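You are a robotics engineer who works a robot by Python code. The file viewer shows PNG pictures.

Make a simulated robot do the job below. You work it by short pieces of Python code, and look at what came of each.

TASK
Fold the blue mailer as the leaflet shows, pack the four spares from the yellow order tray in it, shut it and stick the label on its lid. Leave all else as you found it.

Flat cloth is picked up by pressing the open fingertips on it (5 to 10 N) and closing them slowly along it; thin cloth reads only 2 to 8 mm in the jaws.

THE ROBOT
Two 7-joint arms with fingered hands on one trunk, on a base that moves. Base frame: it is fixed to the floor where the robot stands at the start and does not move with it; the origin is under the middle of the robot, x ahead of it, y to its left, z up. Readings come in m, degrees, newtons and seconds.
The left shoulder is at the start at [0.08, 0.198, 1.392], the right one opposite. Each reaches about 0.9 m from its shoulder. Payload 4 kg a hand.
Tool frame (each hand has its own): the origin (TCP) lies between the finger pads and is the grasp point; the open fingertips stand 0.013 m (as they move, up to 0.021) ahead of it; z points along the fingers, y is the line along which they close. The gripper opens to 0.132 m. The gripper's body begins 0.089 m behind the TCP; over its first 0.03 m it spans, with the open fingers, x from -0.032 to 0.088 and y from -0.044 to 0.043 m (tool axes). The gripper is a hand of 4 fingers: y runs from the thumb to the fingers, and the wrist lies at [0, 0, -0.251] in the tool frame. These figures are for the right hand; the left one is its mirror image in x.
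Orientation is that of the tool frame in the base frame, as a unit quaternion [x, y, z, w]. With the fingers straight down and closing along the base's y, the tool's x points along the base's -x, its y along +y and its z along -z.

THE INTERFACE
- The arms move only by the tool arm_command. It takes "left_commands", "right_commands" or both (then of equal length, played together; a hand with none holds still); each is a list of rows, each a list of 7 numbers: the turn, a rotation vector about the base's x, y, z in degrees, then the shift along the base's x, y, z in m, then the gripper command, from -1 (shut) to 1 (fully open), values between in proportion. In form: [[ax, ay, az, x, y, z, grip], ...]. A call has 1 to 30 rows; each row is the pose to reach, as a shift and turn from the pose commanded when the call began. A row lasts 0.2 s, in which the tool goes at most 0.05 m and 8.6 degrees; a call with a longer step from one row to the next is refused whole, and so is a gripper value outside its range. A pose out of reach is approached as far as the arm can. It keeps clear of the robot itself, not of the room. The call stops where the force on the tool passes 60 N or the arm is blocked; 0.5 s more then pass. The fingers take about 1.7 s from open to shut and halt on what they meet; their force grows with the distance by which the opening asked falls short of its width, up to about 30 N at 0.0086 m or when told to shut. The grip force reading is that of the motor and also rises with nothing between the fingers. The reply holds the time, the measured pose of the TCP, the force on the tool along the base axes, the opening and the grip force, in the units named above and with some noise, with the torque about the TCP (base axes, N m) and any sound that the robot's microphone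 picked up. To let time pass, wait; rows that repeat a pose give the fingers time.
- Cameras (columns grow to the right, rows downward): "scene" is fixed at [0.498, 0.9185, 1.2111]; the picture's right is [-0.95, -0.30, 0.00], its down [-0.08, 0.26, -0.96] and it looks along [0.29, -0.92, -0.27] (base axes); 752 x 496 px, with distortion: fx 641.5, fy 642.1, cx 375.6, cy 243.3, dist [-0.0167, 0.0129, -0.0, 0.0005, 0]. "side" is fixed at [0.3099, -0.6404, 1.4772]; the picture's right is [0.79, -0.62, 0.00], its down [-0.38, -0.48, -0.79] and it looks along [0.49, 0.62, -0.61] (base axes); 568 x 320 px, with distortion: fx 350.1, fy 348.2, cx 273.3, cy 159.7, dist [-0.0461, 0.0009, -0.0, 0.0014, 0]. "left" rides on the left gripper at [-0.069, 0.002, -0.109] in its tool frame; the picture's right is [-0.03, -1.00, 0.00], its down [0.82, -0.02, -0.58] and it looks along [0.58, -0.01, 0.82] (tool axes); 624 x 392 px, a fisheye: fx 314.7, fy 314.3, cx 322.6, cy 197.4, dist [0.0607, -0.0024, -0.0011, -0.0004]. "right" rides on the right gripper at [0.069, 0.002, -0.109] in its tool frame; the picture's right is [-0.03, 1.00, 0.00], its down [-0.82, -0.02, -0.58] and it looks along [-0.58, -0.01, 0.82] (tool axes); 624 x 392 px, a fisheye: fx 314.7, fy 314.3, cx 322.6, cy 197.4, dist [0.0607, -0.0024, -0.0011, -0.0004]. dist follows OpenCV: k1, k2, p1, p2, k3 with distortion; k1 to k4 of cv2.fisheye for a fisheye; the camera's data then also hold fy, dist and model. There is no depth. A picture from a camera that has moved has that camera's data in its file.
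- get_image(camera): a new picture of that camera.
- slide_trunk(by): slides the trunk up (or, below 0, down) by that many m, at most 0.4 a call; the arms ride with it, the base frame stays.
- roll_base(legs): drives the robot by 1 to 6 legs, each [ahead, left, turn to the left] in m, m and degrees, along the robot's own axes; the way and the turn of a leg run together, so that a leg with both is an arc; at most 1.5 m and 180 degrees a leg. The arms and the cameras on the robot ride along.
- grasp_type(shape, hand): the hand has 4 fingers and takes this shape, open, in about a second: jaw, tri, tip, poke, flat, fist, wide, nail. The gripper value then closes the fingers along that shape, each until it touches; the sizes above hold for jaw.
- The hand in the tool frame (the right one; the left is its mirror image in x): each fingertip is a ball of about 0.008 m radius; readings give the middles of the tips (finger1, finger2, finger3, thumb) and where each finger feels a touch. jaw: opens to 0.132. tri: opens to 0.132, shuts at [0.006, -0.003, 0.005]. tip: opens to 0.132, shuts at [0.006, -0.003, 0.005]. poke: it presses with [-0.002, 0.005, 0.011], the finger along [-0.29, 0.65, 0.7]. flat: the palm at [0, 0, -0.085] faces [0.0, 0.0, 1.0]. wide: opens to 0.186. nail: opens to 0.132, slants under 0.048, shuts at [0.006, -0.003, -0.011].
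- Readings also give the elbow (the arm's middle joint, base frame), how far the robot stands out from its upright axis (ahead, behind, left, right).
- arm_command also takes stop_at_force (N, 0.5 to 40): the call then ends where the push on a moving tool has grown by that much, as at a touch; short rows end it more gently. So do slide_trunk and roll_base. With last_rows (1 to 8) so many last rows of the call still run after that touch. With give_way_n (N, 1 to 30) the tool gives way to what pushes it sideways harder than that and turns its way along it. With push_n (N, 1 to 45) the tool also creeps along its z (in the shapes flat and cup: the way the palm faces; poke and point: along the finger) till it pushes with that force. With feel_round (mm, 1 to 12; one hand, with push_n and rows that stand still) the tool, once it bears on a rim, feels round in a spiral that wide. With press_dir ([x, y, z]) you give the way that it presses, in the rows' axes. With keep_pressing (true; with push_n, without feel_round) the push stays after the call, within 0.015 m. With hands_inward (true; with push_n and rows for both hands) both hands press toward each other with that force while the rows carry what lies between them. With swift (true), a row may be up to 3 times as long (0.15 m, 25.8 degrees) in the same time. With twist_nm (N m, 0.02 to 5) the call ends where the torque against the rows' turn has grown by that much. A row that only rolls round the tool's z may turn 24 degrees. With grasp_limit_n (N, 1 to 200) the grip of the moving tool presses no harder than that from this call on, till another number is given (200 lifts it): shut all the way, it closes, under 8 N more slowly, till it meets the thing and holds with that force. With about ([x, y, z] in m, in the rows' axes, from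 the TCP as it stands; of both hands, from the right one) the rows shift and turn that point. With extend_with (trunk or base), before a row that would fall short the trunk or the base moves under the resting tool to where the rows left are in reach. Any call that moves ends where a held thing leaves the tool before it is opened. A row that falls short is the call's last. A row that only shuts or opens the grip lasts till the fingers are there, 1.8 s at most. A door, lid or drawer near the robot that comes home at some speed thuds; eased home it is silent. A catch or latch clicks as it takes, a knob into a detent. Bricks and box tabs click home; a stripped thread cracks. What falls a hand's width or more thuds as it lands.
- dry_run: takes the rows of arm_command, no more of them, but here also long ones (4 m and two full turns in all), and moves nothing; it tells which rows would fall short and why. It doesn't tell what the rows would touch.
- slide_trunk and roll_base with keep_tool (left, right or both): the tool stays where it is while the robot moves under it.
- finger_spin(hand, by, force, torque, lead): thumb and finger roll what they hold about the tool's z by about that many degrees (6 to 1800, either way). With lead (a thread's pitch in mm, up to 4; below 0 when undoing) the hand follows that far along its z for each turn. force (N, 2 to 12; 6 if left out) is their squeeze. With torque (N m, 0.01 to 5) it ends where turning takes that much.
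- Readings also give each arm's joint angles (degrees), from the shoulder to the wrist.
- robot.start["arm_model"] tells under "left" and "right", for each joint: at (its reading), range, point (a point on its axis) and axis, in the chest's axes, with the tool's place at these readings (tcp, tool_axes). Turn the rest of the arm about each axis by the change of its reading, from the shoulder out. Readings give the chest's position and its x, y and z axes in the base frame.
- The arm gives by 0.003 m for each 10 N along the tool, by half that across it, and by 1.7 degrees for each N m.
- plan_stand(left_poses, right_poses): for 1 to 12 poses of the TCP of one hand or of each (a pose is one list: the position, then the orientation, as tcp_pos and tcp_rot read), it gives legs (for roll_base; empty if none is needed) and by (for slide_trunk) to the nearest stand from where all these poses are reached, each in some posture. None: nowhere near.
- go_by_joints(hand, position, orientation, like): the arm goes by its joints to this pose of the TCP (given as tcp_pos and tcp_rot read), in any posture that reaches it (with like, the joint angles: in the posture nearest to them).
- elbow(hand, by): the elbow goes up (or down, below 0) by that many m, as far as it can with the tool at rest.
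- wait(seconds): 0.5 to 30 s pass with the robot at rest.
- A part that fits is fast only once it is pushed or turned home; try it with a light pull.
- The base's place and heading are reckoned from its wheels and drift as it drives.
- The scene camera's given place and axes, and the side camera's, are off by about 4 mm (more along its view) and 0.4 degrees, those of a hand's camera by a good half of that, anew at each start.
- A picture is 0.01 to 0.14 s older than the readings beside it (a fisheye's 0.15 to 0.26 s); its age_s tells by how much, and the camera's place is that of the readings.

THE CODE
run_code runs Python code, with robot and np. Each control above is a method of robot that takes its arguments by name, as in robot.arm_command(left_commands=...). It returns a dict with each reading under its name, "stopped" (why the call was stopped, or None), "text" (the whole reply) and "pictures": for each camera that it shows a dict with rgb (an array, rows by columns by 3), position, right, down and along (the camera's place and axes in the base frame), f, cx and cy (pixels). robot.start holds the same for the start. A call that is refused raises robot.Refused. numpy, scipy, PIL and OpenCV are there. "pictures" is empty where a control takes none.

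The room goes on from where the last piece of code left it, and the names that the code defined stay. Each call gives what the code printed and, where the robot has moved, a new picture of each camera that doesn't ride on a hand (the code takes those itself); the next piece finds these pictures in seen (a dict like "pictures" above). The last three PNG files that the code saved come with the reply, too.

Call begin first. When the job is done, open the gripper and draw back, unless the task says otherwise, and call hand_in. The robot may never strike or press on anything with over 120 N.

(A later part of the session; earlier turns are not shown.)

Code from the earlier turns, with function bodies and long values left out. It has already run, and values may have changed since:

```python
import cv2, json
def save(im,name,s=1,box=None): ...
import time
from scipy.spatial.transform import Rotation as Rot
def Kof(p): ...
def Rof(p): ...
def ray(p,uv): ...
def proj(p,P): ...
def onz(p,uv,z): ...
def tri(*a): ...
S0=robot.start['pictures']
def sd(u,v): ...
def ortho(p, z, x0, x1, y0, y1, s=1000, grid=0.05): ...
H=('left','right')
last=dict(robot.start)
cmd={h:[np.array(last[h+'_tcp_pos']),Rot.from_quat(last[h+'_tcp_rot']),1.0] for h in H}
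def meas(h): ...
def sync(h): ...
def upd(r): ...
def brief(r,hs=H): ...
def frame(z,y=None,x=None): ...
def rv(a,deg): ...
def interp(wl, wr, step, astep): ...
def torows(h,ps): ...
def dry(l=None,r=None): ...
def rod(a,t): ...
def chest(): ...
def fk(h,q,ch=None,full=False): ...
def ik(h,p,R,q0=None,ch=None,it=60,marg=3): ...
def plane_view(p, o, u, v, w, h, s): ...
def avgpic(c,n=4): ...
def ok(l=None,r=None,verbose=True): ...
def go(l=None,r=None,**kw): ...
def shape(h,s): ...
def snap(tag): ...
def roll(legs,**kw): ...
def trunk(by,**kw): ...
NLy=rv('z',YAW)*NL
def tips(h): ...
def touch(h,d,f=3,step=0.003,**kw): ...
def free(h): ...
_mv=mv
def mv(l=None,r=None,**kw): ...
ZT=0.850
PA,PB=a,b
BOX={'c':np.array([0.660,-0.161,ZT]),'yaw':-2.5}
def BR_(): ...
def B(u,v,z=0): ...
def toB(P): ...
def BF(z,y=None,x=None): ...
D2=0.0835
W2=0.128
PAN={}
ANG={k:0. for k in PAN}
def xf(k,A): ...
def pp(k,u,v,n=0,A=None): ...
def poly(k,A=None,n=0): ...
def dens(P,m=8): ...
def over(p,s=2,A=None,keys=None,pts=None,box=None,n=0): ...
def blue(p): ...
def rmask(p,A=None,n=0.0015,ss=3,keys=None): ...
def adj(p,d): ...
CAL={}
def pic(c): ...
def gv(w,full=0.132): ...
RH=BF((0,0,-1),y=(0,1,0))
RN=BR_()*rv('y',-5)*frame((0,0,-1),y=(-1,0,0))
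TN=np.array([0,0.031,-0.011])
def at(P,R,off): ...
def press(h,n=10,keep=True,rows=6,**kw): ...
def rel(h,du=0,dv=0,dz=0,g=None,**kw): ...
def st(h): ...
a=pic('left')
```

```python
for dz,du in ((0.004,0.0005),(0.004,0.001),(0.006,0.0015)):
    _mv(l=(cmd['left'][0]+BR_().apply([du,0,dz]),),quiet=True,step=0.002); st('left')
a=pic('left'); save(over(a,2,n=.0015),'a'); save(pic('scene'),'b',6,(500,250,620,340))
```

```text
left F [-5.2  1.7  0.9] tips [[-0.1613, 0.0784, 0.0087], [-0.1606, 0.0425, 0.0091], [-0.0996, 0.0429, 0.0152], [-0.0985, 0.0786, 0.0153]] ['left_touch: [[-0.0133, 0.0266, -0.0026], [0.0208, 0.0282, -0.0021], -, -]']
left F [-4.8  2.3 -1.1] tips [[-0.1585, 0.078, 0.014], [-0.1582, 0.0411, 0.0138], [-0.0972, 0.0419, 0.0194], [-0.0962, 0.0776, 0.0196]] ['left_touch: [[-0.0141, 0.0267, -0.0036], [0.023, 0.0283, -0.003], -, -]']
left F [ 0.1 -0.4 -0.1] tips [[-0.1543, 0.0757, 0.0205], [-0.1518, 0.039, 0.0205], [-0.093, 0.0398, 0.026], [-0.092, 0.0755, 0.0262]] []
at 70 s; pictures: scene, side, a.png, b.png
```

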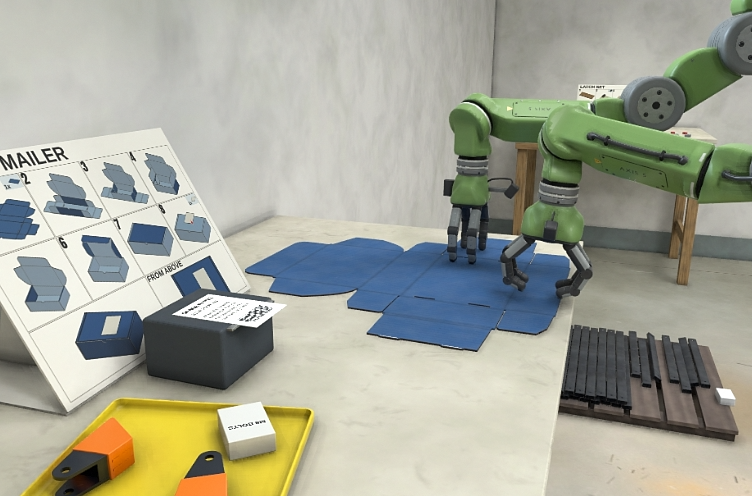

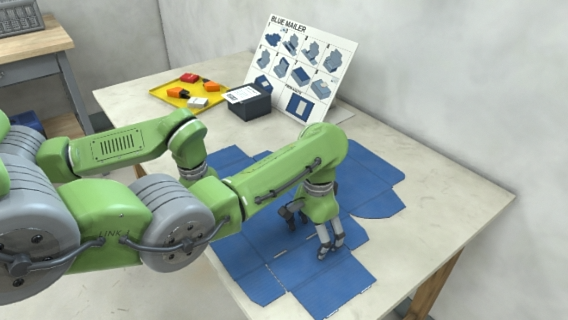

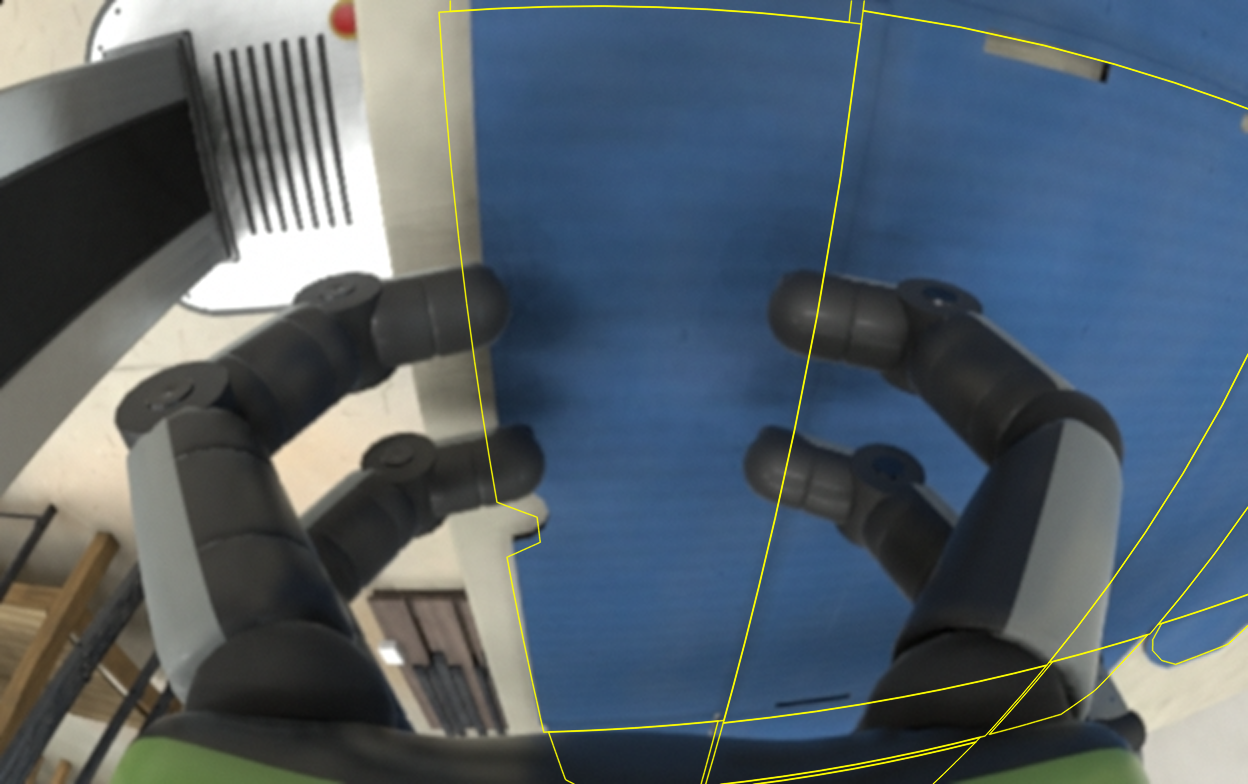

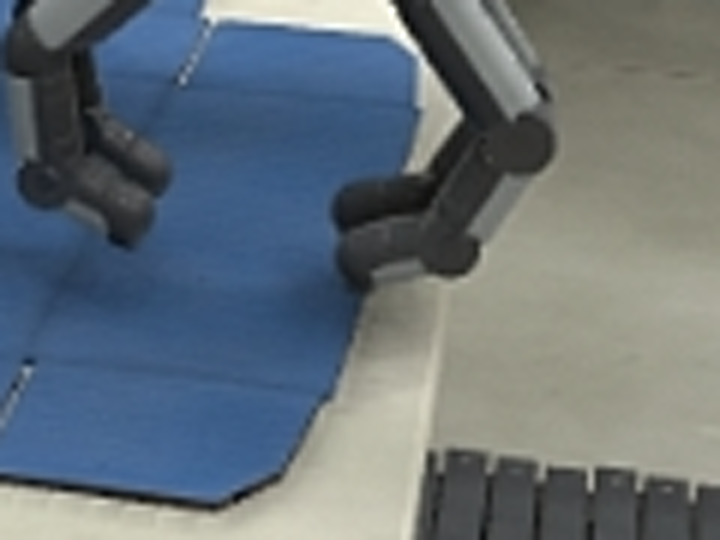

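```python
def cls(p):
    f=p['rgb'].astype(float); b=blue(p); br=f.mean(2)
    green=(f[...,1]-f[...,2]>35)&(f[...,1]-f[...,0]>12)
    valid=((b>0.5)|((br>125)&~green&(f[...,0]>=f[...,2]-3))|((b>0.02)&(br>100)))
    return b,valid.astype(float)
def fit(ps,keys=(),pose=True,iters=8,sig=(3,1.5),verbose=True):
    names=(['x','y','yaw'] if pose else [])+list(keys)
    sc=np.array([{'x':.001,'y':.001,'yaw':.3}.get(n,1.) for n in names])
    def get(): return np.array([BOX['c'][0] if n=='x' else BOX['c'][1] if n=='y' else BOX['yaw'] if n=='yaw' else ANG[n] for n in names])
    def put(x):
        for n,v in zip(names,x):
            if n=='x': BOX['c'][0]=v
            elif n=='y': BOX['c'][1]=v
            elif n=='yaw': BOX['yaw']=float(v)
            else: ANG[n]=float(v)
    C=[cls(p) for p in ps]
    def res(x,s):
        put(x); return np.concatenate([cv2.GaussianBlur(((rmask(p,ss=2,n=0.0005)-b)*v).astype(np.float32),(0,0),s)[::2,::2].ravel() for p,(b,v) in zip(ps,C)])
    x=get()
    for s in sig:
        for it in range(iters):
            r0=res(x,s); J=np.array([(res(x+np.eye(len(x))[i]*sc[i],s)-res(x-np.eye(len(x))[i]*sc[i],s))/2 for i in range(len(x))]).T
            d=-np.linalg.solve(J.T@J+0.02*np.eye(len(x)),J.T@r0); d=np.clip(d,-8,8)
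            best=min((np.sum(res(x+d*sc*k,s)**2),k) for k in (0,.5,1,2))
            x=x+d*sc*best[1]
            if np.abs(d*best[1]).max()<0.15: break
    put(x)
    if verbose: print('fit',dict(zip(names,np.round(x,4).tolist())),'cost',round(float(best[0]),1))
def allpics(cs=('scene','side','left','right')): return {c:pic(c) for c in cs}
t0=time.time()
Q=allpics(); fit([Q['scene'],Q['side'],Q['right']],['F']); print(time.time()-t0)
save(over(Q['scene'],4,box=(330,220,600,370),n=.0015),'a');save(over(Q['right'],2,n=.0015),'b');save(over(Q['left'],2,n=.0015),'c')
```

```text
fit {'x': 0.6654, 'y': -0.1597, 'yaw': -4.3583, 'F': 1.25} cost 2051.3
9.21629548072815
at 70 s; pictures: a.png, b.png, c.png
```

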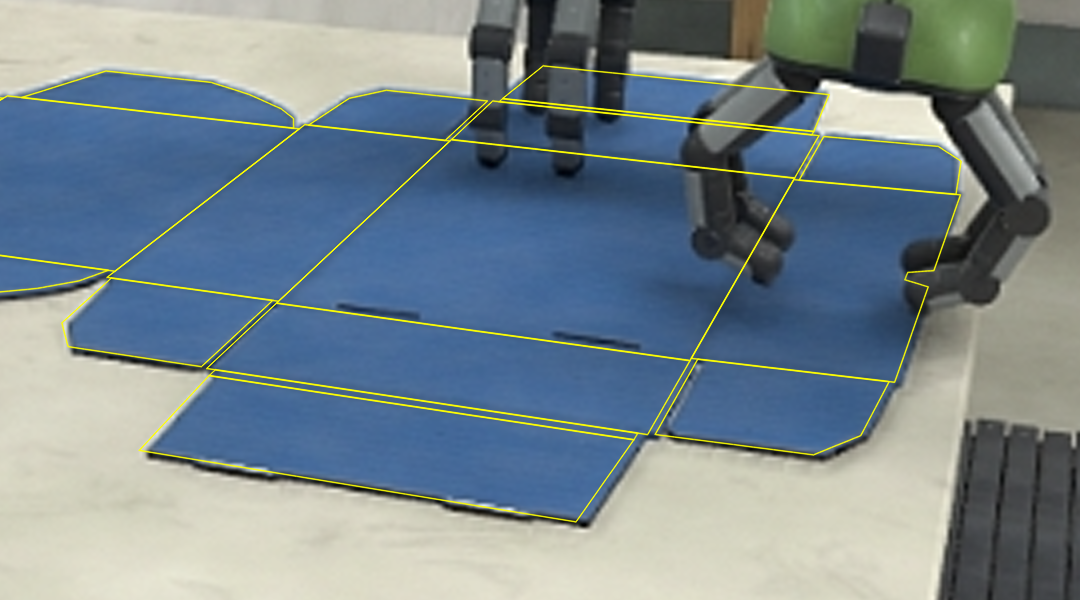

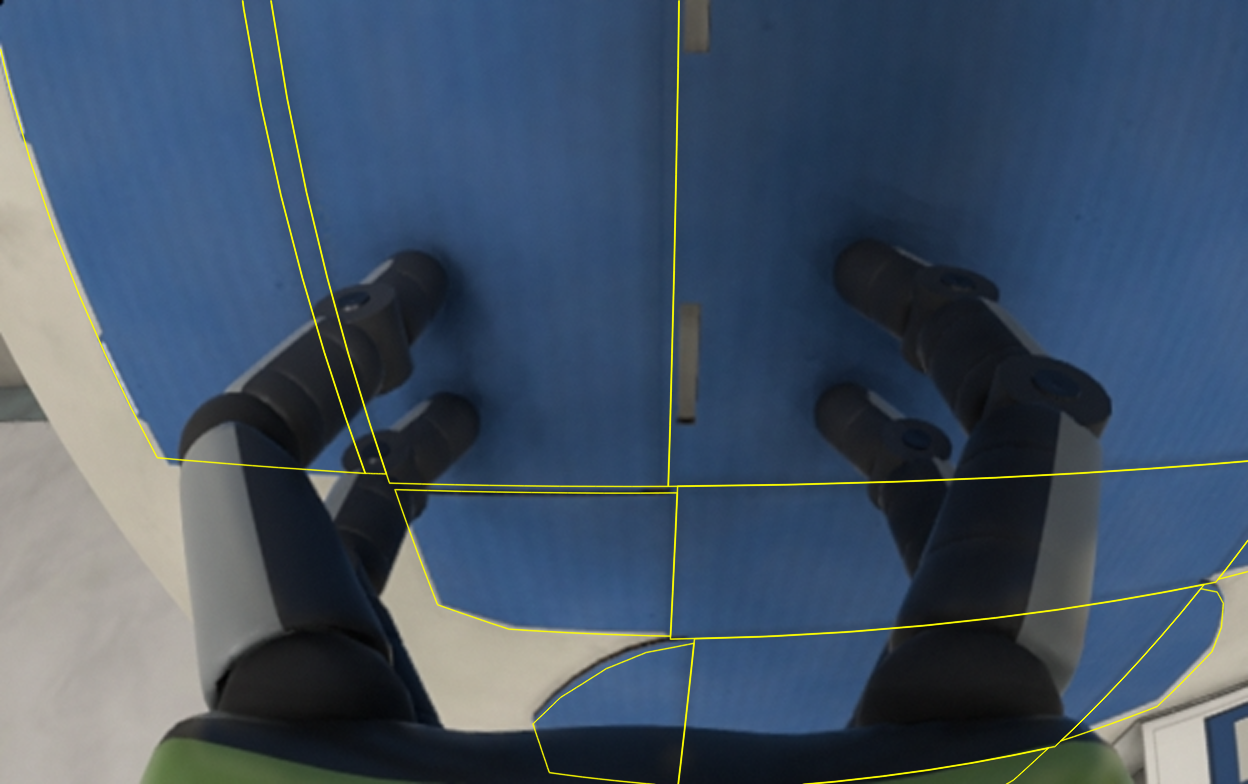

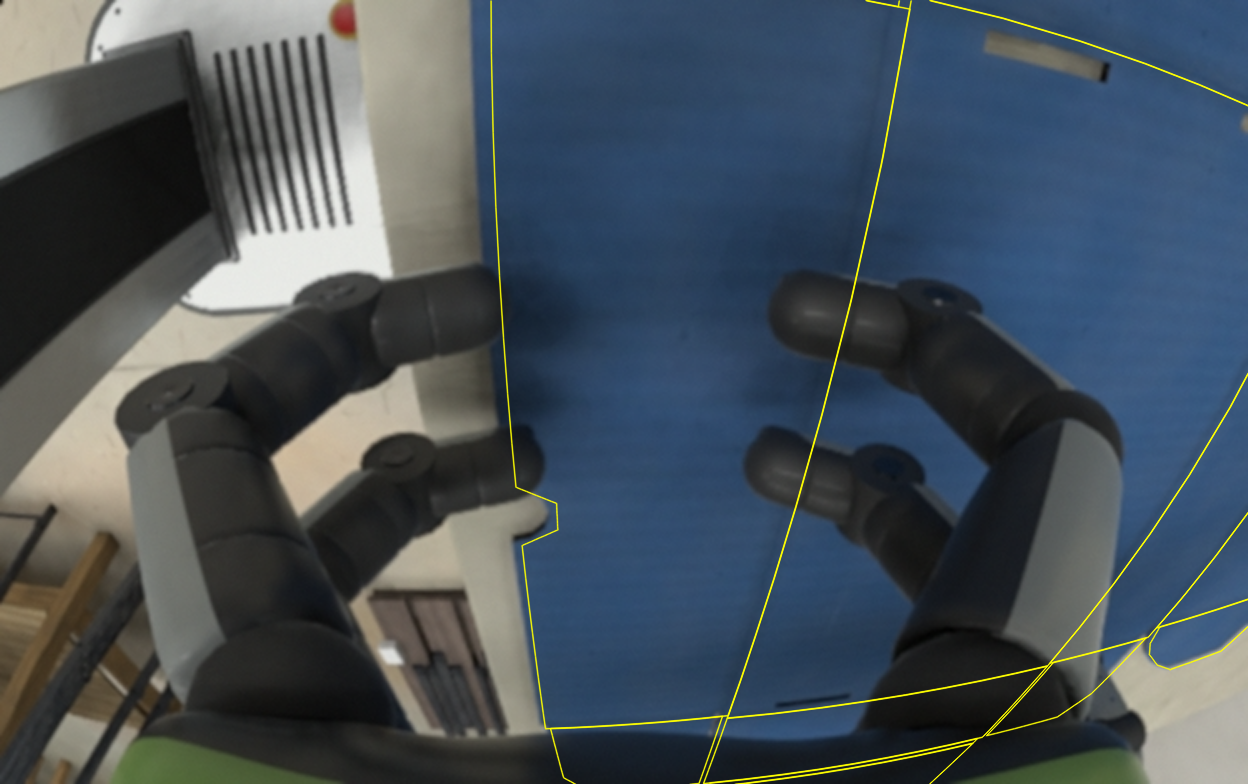

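```python
BOX['c'][:2]=[0.6645,-0.160]; BOX['yaw']=-4.1; ANG['F']=0
sync('left')
rel('left',dz=0.06,quiet=True)
shape('left','jaw')
LH=BF((0,0,-1),y=(0,-1,0))
go(l=[(B(-0.05,0.135,0.10),rv('z',-45)*LH,gv(0.08)),(B(0.035,0.135,0.05),LH),(B(0.035,0.135,0.024),)])
touch('left',(0,0,-0.02),f=3)
press('left',12,keep=False)
sync('right')
# move the blank: centre -> new centre, yaw -> -2.3
c0=BOX['c'].copy(); c1=np.array([0.612,-0.160,ZT]); dR=rv('z',-2.3-BOX['yaw'])
T={h:(c1+dR.apply(cmd[h][0]-c0),dR*cmd[h][1]) for h in H}
print(ok(l=T['left'],r=T['right']))
try:
    mv(l=T['left'],r=T['right'],step=0.005,push_n=10)
    BOX['c']=c1;BOX['yaw']=-2.3
except robot.Refused as e: print(e)
st('left');st('right')
```

```text
t=75.7 stop=None
  left p=[0.7097, -0.0275, 0.8748] F=[-0.2, -0.9, 0.0] w=0.0796 gf=0.1
  # right_still pressing with: 12
  # right_touch: [[0.0204, 0.0499, 0.0142], -, [-0.0162, -0.0496, 0.0135], -]
  # left joints allow a turn about the tool's z of: [230.0, -110.0]
t=77.0 stop=stopped in row 4 (left hand): the force on the tool changed by as much as was asked; the commanded pose now lies on the row's line, as far along as the tool got
  left p=[0.7094, -0.027, 0.8673] F=[0.0, 0.0, 2.2] w=0.0796 gf=0.1
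  # left_touch: [-, [0.0186, 0.0504, 0.0149], [0.0167, -0.0498, 0.0142], -]
  # right_still pressing with: 12
  # right_touch: [[0.0199, 0.0498, 0.0138], -, [-0.0165, -0.051, 0.0135], -]
  # left joints allow a turn about the tool's z of: [230.0, -110.0]
  # stopped in row 4 (left hand): the force on the tool changed by as much as was asked; the commanded pose now lies on the row's line, as far along as the tool got
t=78.4 stop=None
  left p=[0.7091, -0.028, 0.8659] F=[-3.5, 0.9, 13.0] w=0.0802 gf=0.0
  # left_mean force: [-2.67, 0.71, 9.86]
  # left_touch: [[-0.0198, 0.0507, 0.014], [0.0156, 0.0493, 0.0134], [0.0177, -0.0506, 0.0144], -]
  # right_mean force: [3.13, -0.92, 11.07]
  # right_still pressing with: 12
  # right_touch: [[0.0211, 0.0498, 0.0133], -, [-0.0156, -0.0504, 0.0139], -]
  # left joints allow a turn about the tool's z of: [230.0, -110.0]
True
t=81.3 stop=None
  left p=[0.6562, -0.0267, 0.8679] F=[3.5, 0.4, 10.5] w=0.0806 gf=0.0
  right p=[0.6434, -0.2964, 0.8664] F=[4.7, 0.2, 9.7] w=0.0804 gf=0.0
  # left_touch: [[-0.0215, 0.0503, 0.0145], -, [0.0151, -0.0497, 0.0145], -]
  # right_touch: [[0.0224, 0.0506, 0.0139], -, [-0.0143, -0.05, 0.0141], -]
  # left joints allow a turn about the tool's z of: [230.0, -110.0]
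  # right joints allow a turn about the tool's z of: [110.0, -240.0]
left F [ 3.5  0.5 10.5] tips [[0.0207, 0.0869, 0.0138], [0.0569, 0.0875, 0.0128], [0.0571, 0.1827, 0.0124], [0.0206, 0.1825, 0.0122]] ['left_touch: [[-0.0215, 0.0503, 0.0145], -, [0.0151, -0.0497, 0.0145], -]']
right F [4.7 0.4 9.7] tips [[0.0176, -0.0875, 0.0111], [0.0543, -0.0865, 0.0116], [0.0561, -0.1813, 0.0115], [0.0199, -0.1839, 0.0095]] ['right_touch: [[0.0224, 0.0506, 0.0139], -, [-0.0143, -0.05, 0.0141], -]']
at 81 s; pictures: scene, side
```

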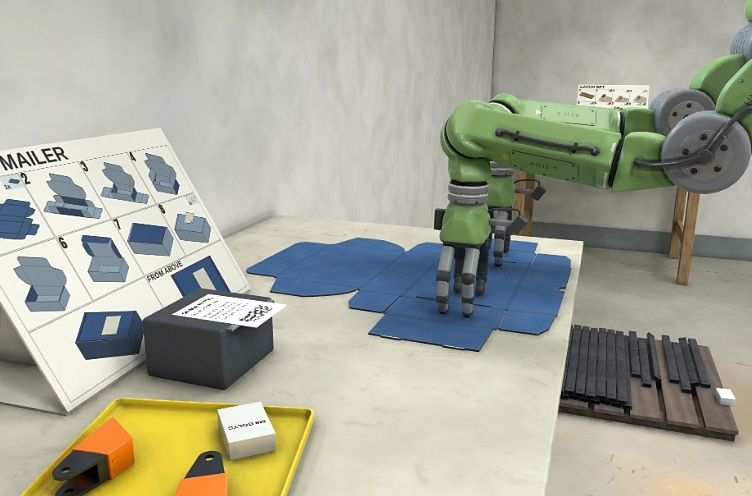

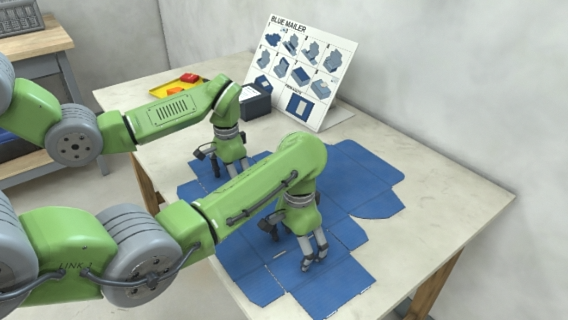

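```python
BOX['c'][:2]=[0.6645,-0.160]; BOX['yaw']=-4.1
go(l=[(cmd['left'][0]+[0,0,0.02],),(B(0.035,0.135,0.03),LH,1)],r=[(cmd['right'][0]+[0,0,0.02],),(B(0.035,-0.135,0.03),rv('z',0)*BF((0,0,-1),y=(0,1,0)),1)],quiet=True)
Q=allpics(('scene','side')); fit([Q['scene'],Q['side']],[])
touch('left',(0,0,-0.02),f=3);touch('right',(0,0,-0.02),f=3)
c0=BOX['c'].copy(); c1=np.array([0.612,-0.160,ZT]); dR=rv('z',-2.3-BOX['yaw'])
T={h:(c1+dR.apply(cmd[h][0]-c0),dR*cmd[h][1]) for h in H}
mv(l=[(None,)]*4+[T['left']],r=[(None,)]*4+[T['right']],step=0.005,push_n=8)
BOX['c']=c1;BOX['yaw']=-2.3
st('left');st('right')
```

```text
fit {'x': 0.6636, 'y': -0.1606, 'yaw': -3.8604} cost 1309.4
t=84.5 stop=stopped in row 5 (left hand): the force on the tool changed by as much as was asked; the commanded pose now lies on the row's line, as far along as the tool got
  left p=[0.706, -0.0278, 0.8653] F=[-1.3, -0.1, 1.5] w=0.1312 gf=0.0
  # left_touch: [-, [0.0178, 0.0742, 0.0112], [0.019, -0.0752, 0.013], -]
  # left joints allow a turn about the tool's z of: [230.0, -110.0]
  # stopped in row 5 (left hand): the force on the tool changed by as much as was asked; the commanded pose now lies on the row's line, as far along as the tool got
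t=85.9 stop=stopped in row 5 (right hand): the force on the tool changed by as much as was asked; the commanded pose now lies on the row's line, as far along as the tool got
  right p=[0.6889, -0.2958, 0.8665] F=[-0.8, 0.4, 1.3] w=0.1321 gf=0.0
  # left_touch: [[-0.0181, 0.0741, 0.0131], [0.0193, 0.0739, 0.0122], -, -]
  # right_touch: [-, [-0.0186, 0.0737, 0.012], -, -]
  # right joints allow a turn about the tool's z of: [110.0, -240.0]
  # stopped in row 5 (right hand): the force on the tool changed by as much as was asked; the commanded pose now lies on the row's line, as far along as the tool got
t=89.6 stop=None
  left p=[0.6538, -0.0264, 0.8657] F=[2.6, -0.3, 8.4] w=0.1317 gf=0.1
  right p=[0.6422, -0.2946, 0.8639] F=[1.9, -0.2, 9.0] w=0.1321 gf=0.1
  # left_touch: [[-0.0187, 0.0734, 0.0122], [0.0179, 0.0738, 0.012], [0.0185, -0.0743, 0.0124], [-0.0184, -0.074, 0.0118]]
  # right_touch: [[0.0185, 0.0737, 0.0113], [-0.018, 0.0741, 0.0128], [-0.0184, -0.0725, 0.0117], [0.0188, -0.074, 0.0117]]
  # left joints allow a turn about the tool's z of: [230.0, -110.0]
  # right joints allow a turn about the tool's z of: [110.0, -240.0]
left F [ 2.6 -0.2  8.4] tips [[0.0178, 0.0615, 0.0108], [0.0541, 0.0613, 0.0101], [0.0549, 0.2092, 0.0104], [0.0182, 0.2089, 0.0099]] ['left_touch: [[-0.0187, 0.0734, 0.0122], [0.0179, 0.0738, 0.012], [0.0185, -0.0743, 0.0124], [-0.0184, -0.074, 0.0118]]']
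right F [ 1.9 -0.1  9. ] tips [[0.0183, -0.0592, 0.0089], [0.0529, -0.0597, 0.0086], [0.0539, -0.2082, 0.0084], [0.0172, -0.208, 0.0082]] ['right_touch: [[0.0185, 0.0737, 0.0113], [-0.018, 0.0741, 0.0128], [-0.0184, -0.0725, 0.0117], [0.0188, -0.074, 0.0117]]']
at 90 s; pictures: scene, side
```

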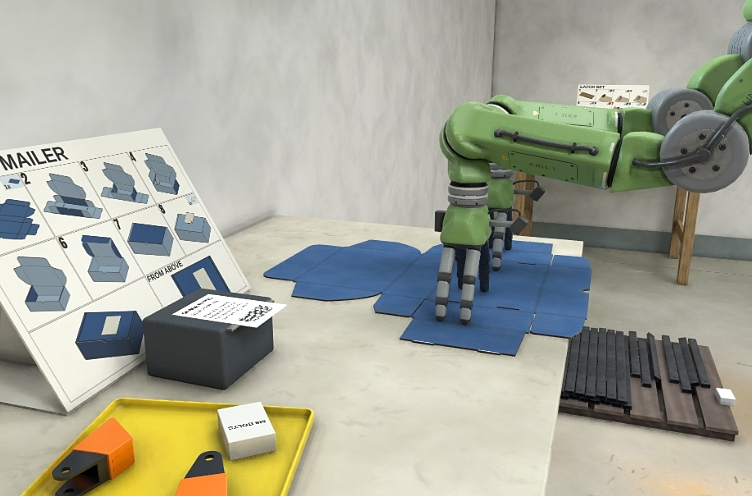

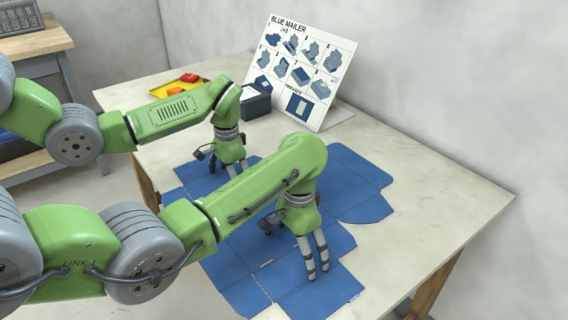

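```python
press('right',12)
rel('left',dz=0.10,quiet=True); 
Q=allpics(('scene','side','left')); fit([Q['scene'],Q['side'],Q['left']],[])
save(over(Q['left'],2,n=.0015),'a')
shape('left','nail')
def RNf(t): return BR_()*rv('y',-t)*frame((0,0,-1),y=(-1,0,0))
def fpose(th,t,r=0.064,v=0.06,n=0.0095):
    a=np.radians(th); P=B(-D2-r*np.cos(a)-n*np.sin(a),v,0.0015+r*np.sin(a)-n*np.cos(a)); R=RNf(t)
    return (at(P,R,TN),R)
p0=fpose(-3,28); 
W=[(B(-0.06,0.13,0.12),rv('z',-45)*LH,-0.3),(p0[0]+BR_().apply([-0.025,0,0.06]),p0[1]),(p0[0]+BR_().apply([-0.025,0,0]),),p0]
print(ok(l=W+[fpose(30,25),fpose(60,10),fpose(90,0),fpose(120,-5)]))
```

```text
t=91.2 stop=None
  right p=[0.6422, -0.2943, 0.8634] F=[0.9, -0.6, 12.6] w=0.1312 gf=0.0
  # left_mean force: [3.06, 0.28, 7.92]
  # left_touch: [[-0.018, 0.0739, 0.0123], [0.0171, 0.074, 0.0118], [0.0181, -0.0749, 0.0109], [-0.0185, -0.075, 0.0122]]
  # right_mean force: [1.16, -0.83, 11.46]
  # right_still pressing with: 12
  # right_touch: [[0.018, 0.0734, 0.0115], [-0.0196, 0.0741, 0.0108], [-0.019, -0.0744, 0.0112], [0.0189, -0.0738, 0.0104]]
  # right joints allow a turn about the tool's z of: [110.0, -240.0]
fit {'x': 0.6248, 'y': -0.1594, 'yaw': -2.3835} cost 1908.1
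True
at 93 s; pictures: scene, side, a.png
```

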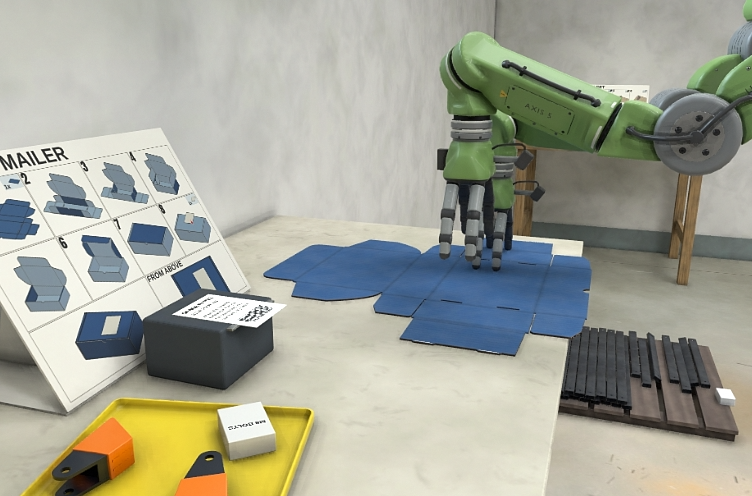

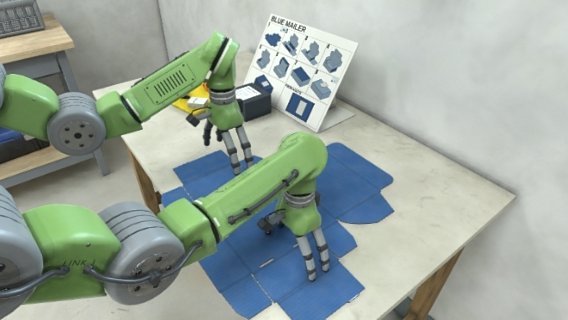

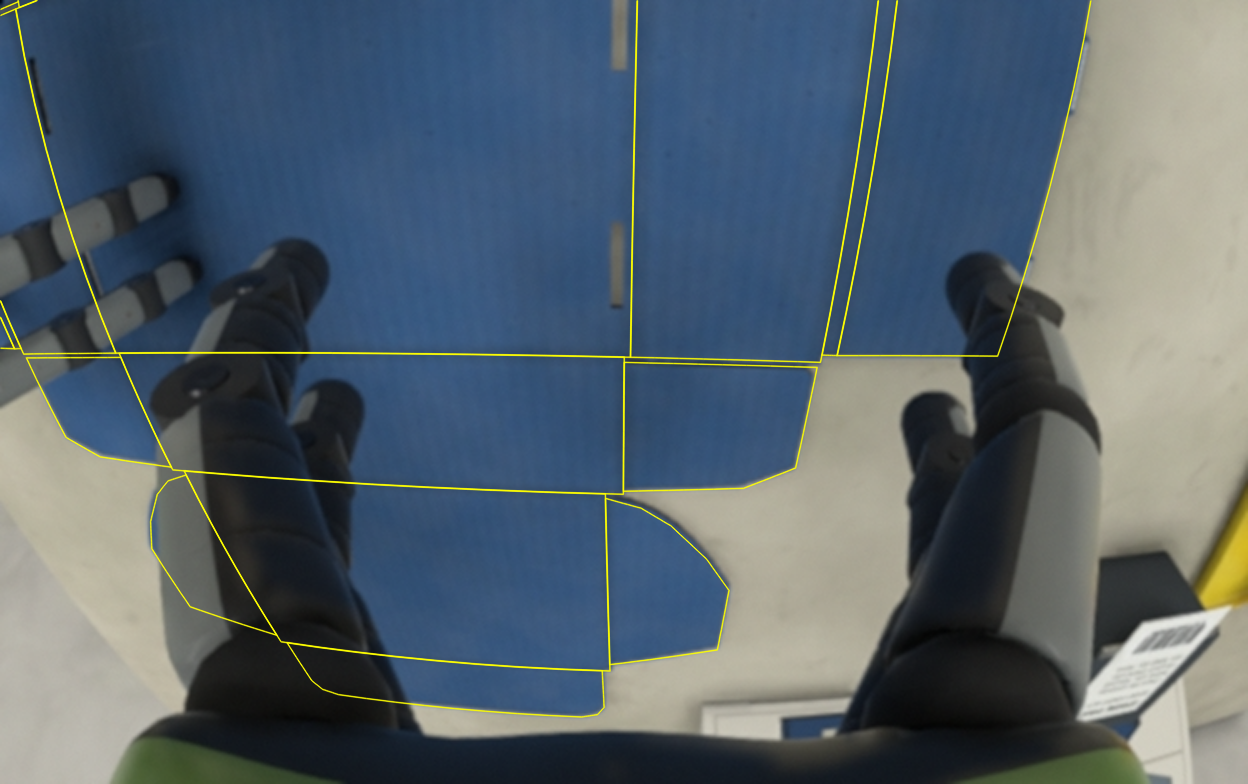

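```python
p0=fpose(-3,28,r=0.070); 
W=[(B(-0.06,0.13,0.12),rv('z',-45)*LH,-0.3),(p0[0]+BR_().apply([-0.022,0,0.06]),p0[1]),(p0[0]+BR_().apply([-0.022,0,0.02]),)]
go(l=W,quiet=True)
mv(l=[(p0[0]+BR_().apply([-0.022,0,0]),),p0],step=0.005,stop_at_force=4); st('left')
save(pic('scene'),'a',5,(500,240,660,360))
def mforce(h,t=0.6):
    r=upd(robot.wait(seconds=t)); F=BR_().inv().apply(r[h+'_mean force']); print(h,'meanF',F.round(2),[l for l in r['text'].split('\n') if l.startswith(h+'_touch')]); return F
mforce('left')
for th,r_ in ((5,.070),(12,.068),(20,.066),(30,.064)):
    _mv(l=fpose(th,26,r=r_),step=0.006,quiet=True); print(th,end=' '); mforce('left')
save(pic('scene'),'b',5,(500,240,660,360))
```

```text
t=99.6 stop=None
  left p=[0.5079, -0.0956, 0.8431] F=[-0.3, 0.4, 0.3] w=0.0473 gf=0.1
  # right_still pressing with: 12
  # right_touch: [[0.018, 0.0739, 0.0106], [-0.0187, 0.0759, 0.0106], [-0.0183, -0.0751, 0.01], [0.0181, -0.0741, 0.0116]]
  # left joints allow a turn about the tool's z of: [190.0, -150.0]
left F [-0.3  0.4  0.3] tips [[-0.1518, 0.0764, -0.0118], [-0.1513, 0.0413, -0.0118], [-0.0973, 0.0414, 0.0173], [-0.0967, 0.0781, 0.0172]] []
left meanF [-0.16  0.02  0.05] []
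5 left meanF [-0.09 -0.62 -1.  ] ['left_touch: [[-0.0184, 0.0293, -0.017], [0.0178, 0.0295, -0.0171], -, -]']
12 left meanF [-0.72  0.25 -3.36] ['left_touch: [[-0.0182, 0.0288, -0.0162], [0.0184, 0.0281, -0.0164], -, -]']
20 left meanF [-1.89  0.51 -3.78] ['left_touch: [[-0.0178, 0.0266, -0.0165], [0.0188, 0.0286, -0.0153], -, -]']
30 left meanF [-3.51  1.53 -3.98] ['left_touch: [[-0.0179, 0.0268, -0.0154], [0.0186, 0.0267, -0.0147], -, -]']
at 106 s; pictures: scene, side, a.png, b.png
```

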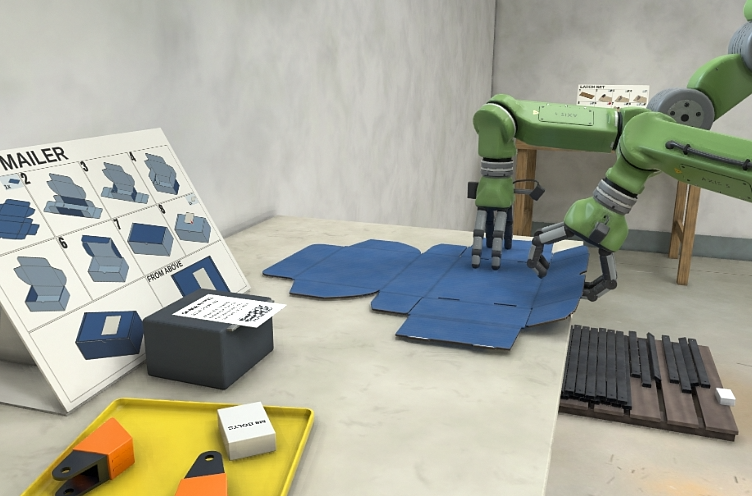

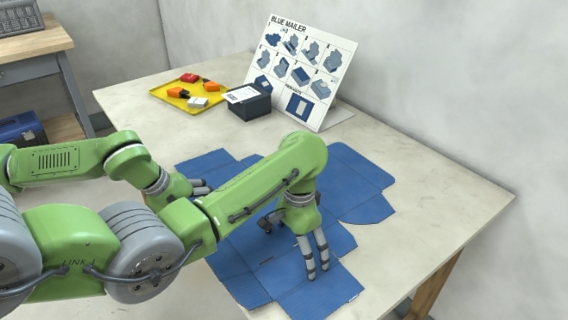

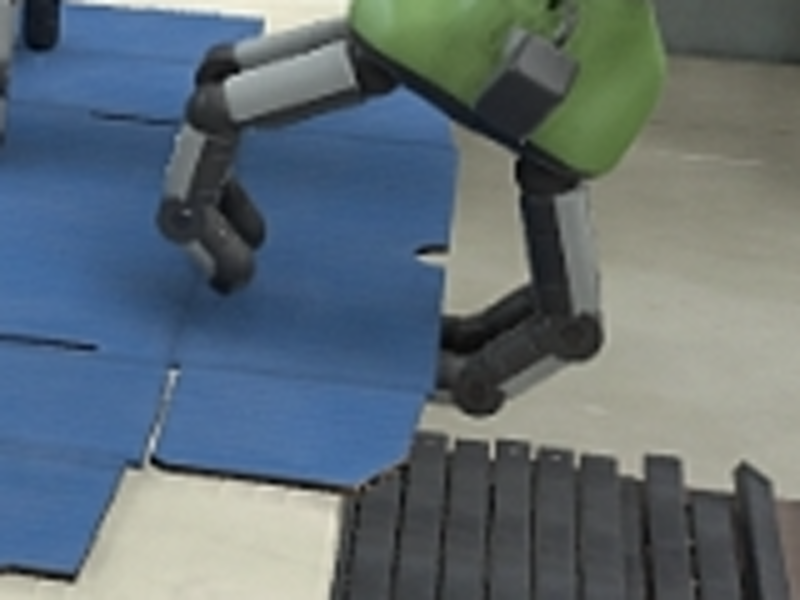

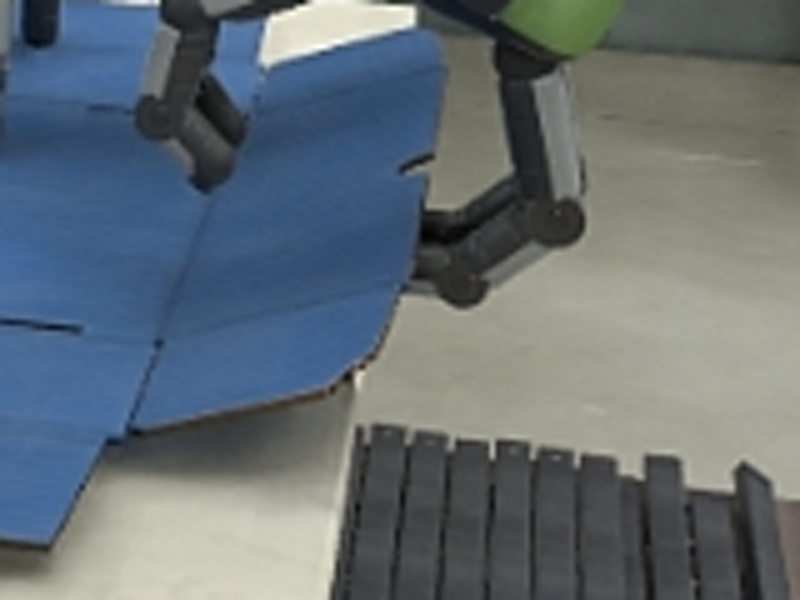

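```python
press('right',25)
for th,t in ((40,22),(50,17),(60,12),(70,8),(80,4),(90,0)):
    _mv(l=[fpose(th-5,t+2),fpose(th,t)],step=0.006,quiet=True); print(th,end=' '); mforce('left')
save(pic('scene'),'a',4,(400,200,660,370))
for th in (85,80,75,70,65,60,55,50):
    _mv(l=fpose(th,(90-th)*0.4),step=0.006,quiet=True); print(th,end=' '); F=mforce('left')
    if np.linalg.norm(F)<0.5: break
save(pic('scene'),'b',4,(400,200,660,370))
```

```text
t=107.8 stop=None
  right p=[0.6426, -0.2943, 0.8639] F=[-0.6, -1.0, 24.5] w=0.1315 gf=0.1
  # left_mean force: [-0.8, 1.07, -5.13]
  # left_touch: [[-0.0175, 0.0262, -0.0152], [0.0174, 0.0265, -0.0138], -, -]
  # right_mean force: [-0.65, -0.44, 22.67]
  # right_still pressing with: 25
  # right_touch: [[0.018, 0.0757, 0.0109], [-0.0178, 0.0778, 0.0107], [-0.018, -0.074, 0.0111], [0.018, -0.0766, 0.0105]]
  # right joints allow a turn about the tool's z of: [110.0, -240.0]
40 left meanF [-1.2   0.8  -5.65] ['left_touch: [[-0.0179, 0.0271, -0.0141], [0.0187, 0.0262, -0.0145], -, -]']
50 left meanF [-1.99  0.8  -4.15] ['left_touch: [[-0.0182, 0.0242, -0.0125], [0.0177, 0.0253, -0.0135], -, -]']
60 left meanF [-2.5   0.19 -4.25] ['left_touch: [[-0.0172, 0.0248, -0.0128], [0.0182, 0.0253, -0.0127], -, -]']
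70 left meanF [-2.39  0.85 -3.93] ['left_touch: [[-0.0182, 0.0245, -0.0128], [0.0191, 0.0252, -0.0132], -, -]']
80 left meanF [-3.37  0.29 -2.67] ['left_touch: [[-0.0178, 0.0233, -0.0124], [0.0191, 0.0247, -0.0128], -, -]']
90 left meanF [-3.6   0.31 -1.2 ] ['left_touch: [[-0.0182, 0.0242, -0.0113], [0.0185, 0.0251, -0.0111], -, -]']
85 left meanF [-2.01  0.16 -1.27] ['left_touch: [[-0.0178, 0.0238, -0.0119], [0.0191, 0.024, -0.0122], -, -]']
80 left meanF [-1.57  0.35 -0.34] ['left_touch: [[-0.018, 0.0242, -0.0119], [0.0191, 0.0246, -0.0127], -, -]']
75 left meanF [-1.52  0.54 -0.59] ['left_touch: [-, [0.0189, 0.0242, -0.0125], -, -]']
70 left meanF [-1.5   0.45 -0.19] ['left_touch: [[-0.0177, 0.0238, -0.0128], [0.0175, 0.0256, -0.013], -, -]']
65 left meanF [-0.78  0.25 -0.33] ['left_touch: [-, [0.0183, 0.0239, -0.0129], -, -]']
60 left meanF [-0.19 -0.42  0.13] []
at 125 s; pictures: scene, side, a.png, b.png
```

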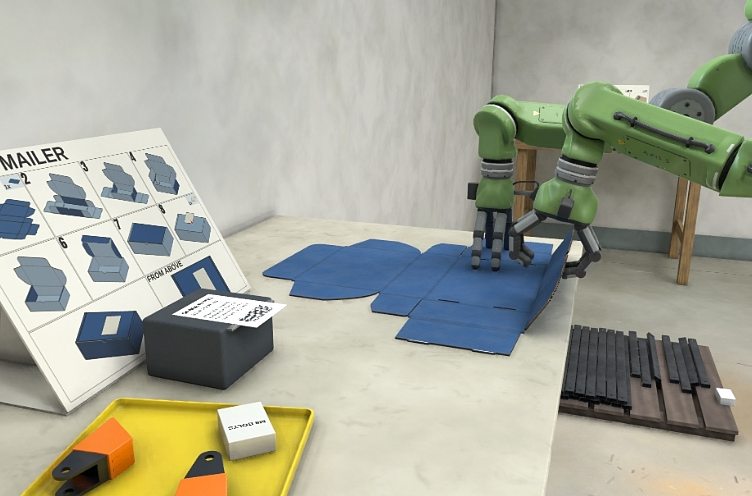

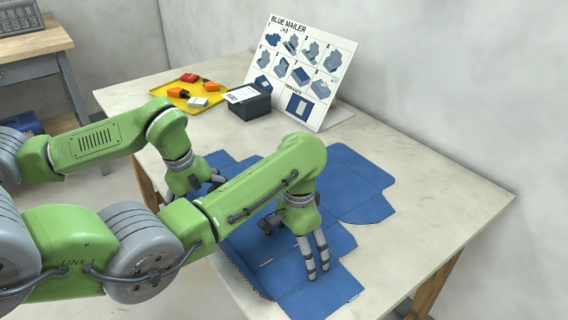

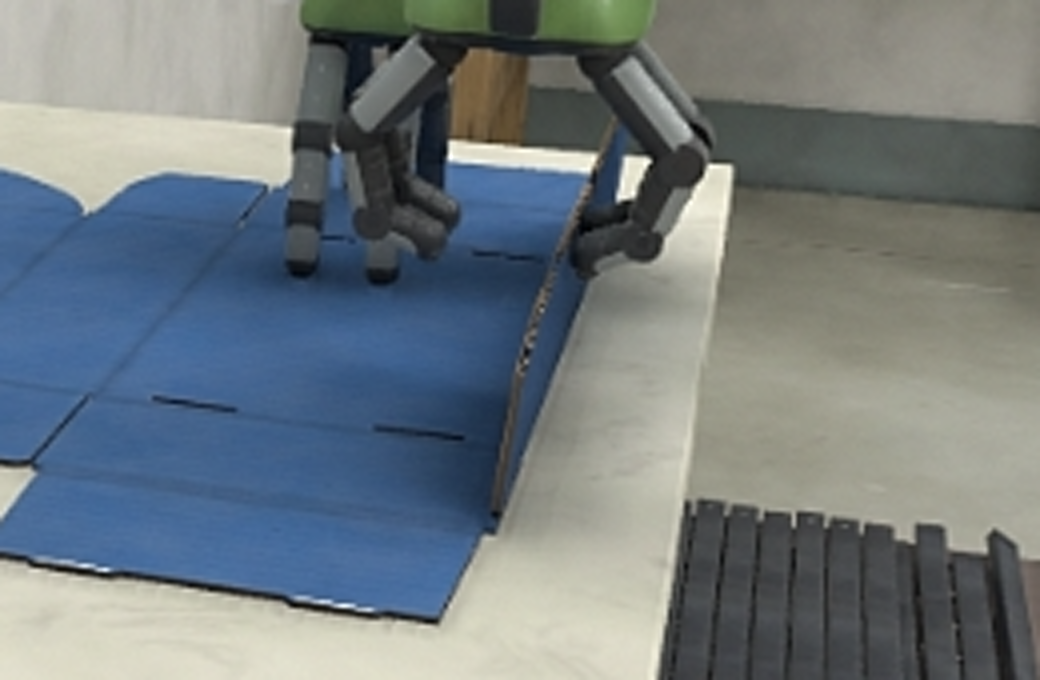

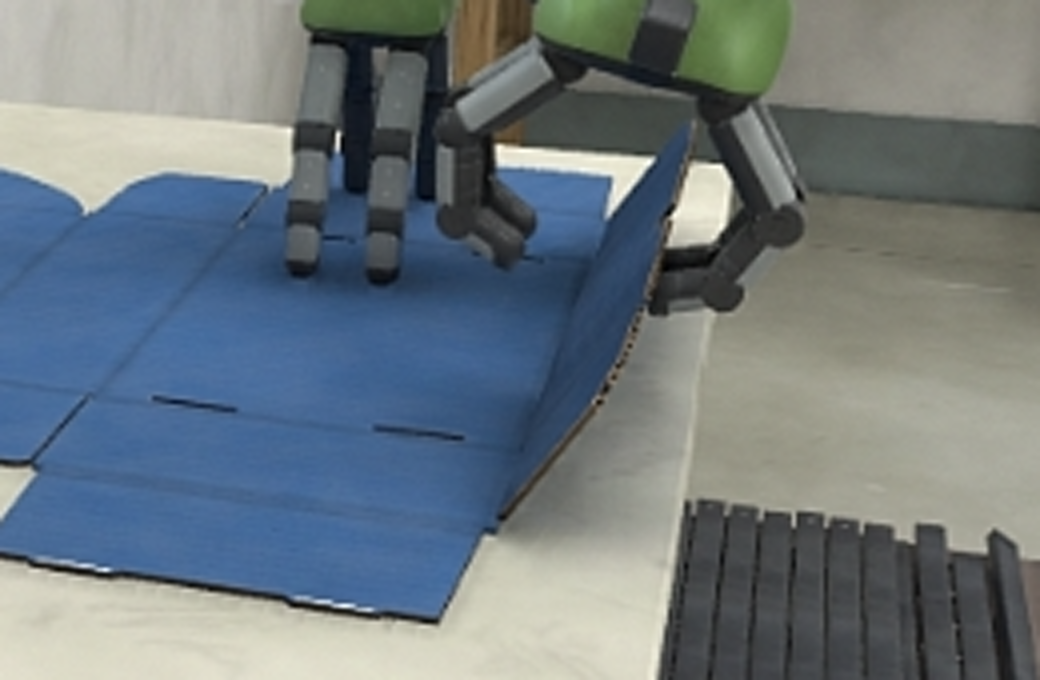

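```python
ANG['F']=57
Q=allpics(); fit([Q['scene'],Q['side'],Q['left']],['F'])
save(over(Q['scene'],4,box=(350,200,620,370)),'a');save(over(Q['left'],2),'b')
```

```text
fit {'x': 0.6284, 'y': -0.1596, 'yaw': -2.7912, 'F': 55.2471} cost 1445.3
at 125 s; pictures: a.png, b.png
```

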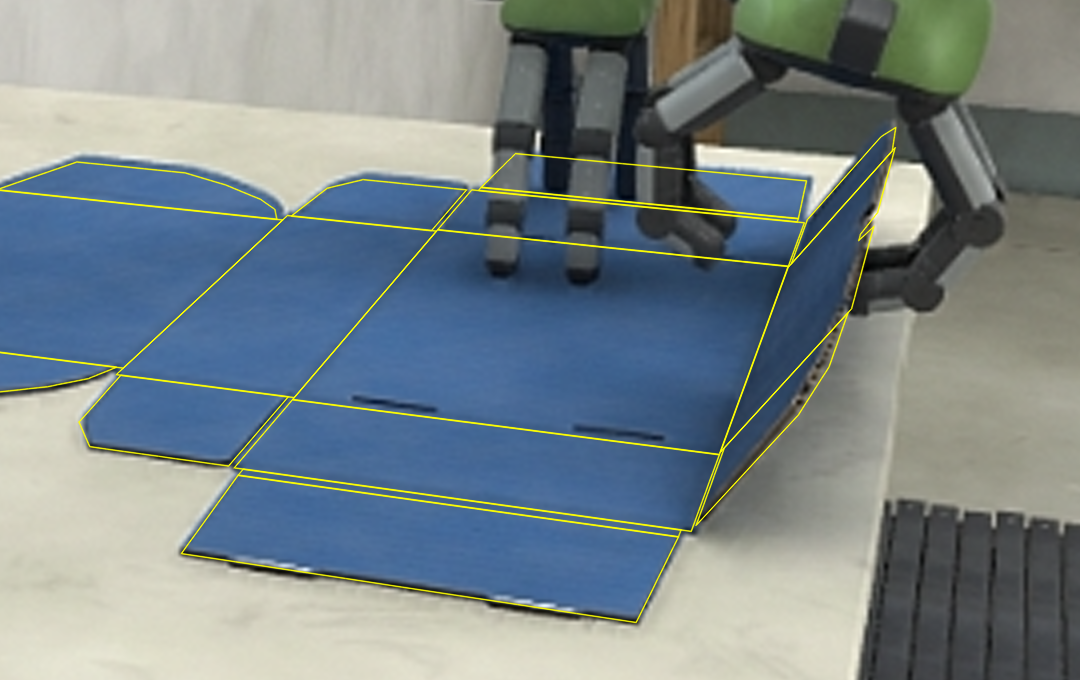

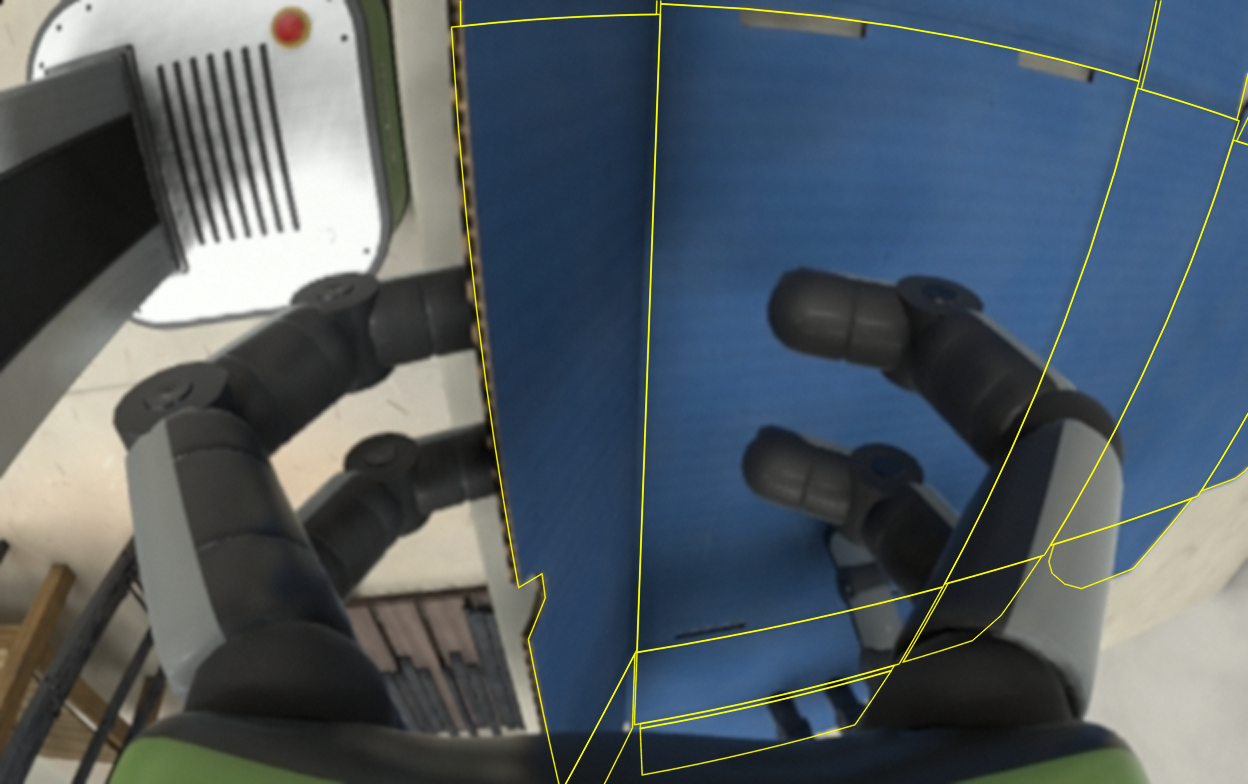

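```python
sync('left')
mv(l=[(cmd['left'][0]+BR_().apply([-0.02,0,0]),),(cmd['left'][0]+BR_().apply([-0.02,0,0.08]),)],step=0.015,quiet=True)
LH=BF((0,0,-1),y=(0,-1,0)); RH=BF((0,0,-1),y=(0,1,0))
sync('right')
go(r=[(cmd['right'][0]+[0,0,0.12],),(B(-0.02,-0.30,0.17),RH)],quiet=True)
go(l=[(B(-0.06,0.08,0.16),rv('z',-45)*LH),(B(-0.02,0.06,0.17),LH)],quiet=True)
shape('left','jaw')
roll([[0,-0.09,0]])
Q=allpics(); fit([Q['scene'],Q['side'],Q['left'],Q['right']],['F'])
save(over(Q['left'],2),'a');save(ortho(Q['right'],ZT,0.46,1.08,-0.7,0.0,s=1500),'b')
```

```text
OFF right 0.0146 1.2
t=130.1 stop=None
  right p=[0.5894, -0.4591, 1.0061] F=[0.5, 0.7, 0.2] w=0.1310 gf=0.2
  # right joints allow a turn about the tool's z of: [170.0, -200.0]
t=136.1 stop=None
  left p=[0.6091, -0.1926, 1.0189] F=[0.6, -0.5, -0.2] w=0.1308 gf=0.1
  right p=[0.5851, -0.5528, 1.0041] F=[0.0, 0.1, -0.3] w=0.1310 gf=0.1
[0.1285, -0.2294, -2.2] [0.1311, -0.2362, 1.4147]
fit {'x': 0.6272, 'y': -0.1637, 'yaw': -3.3072, 'F': 56.3082} cost 2038.2
at 136 s; pictures: scene, side, a.png, b.png
```

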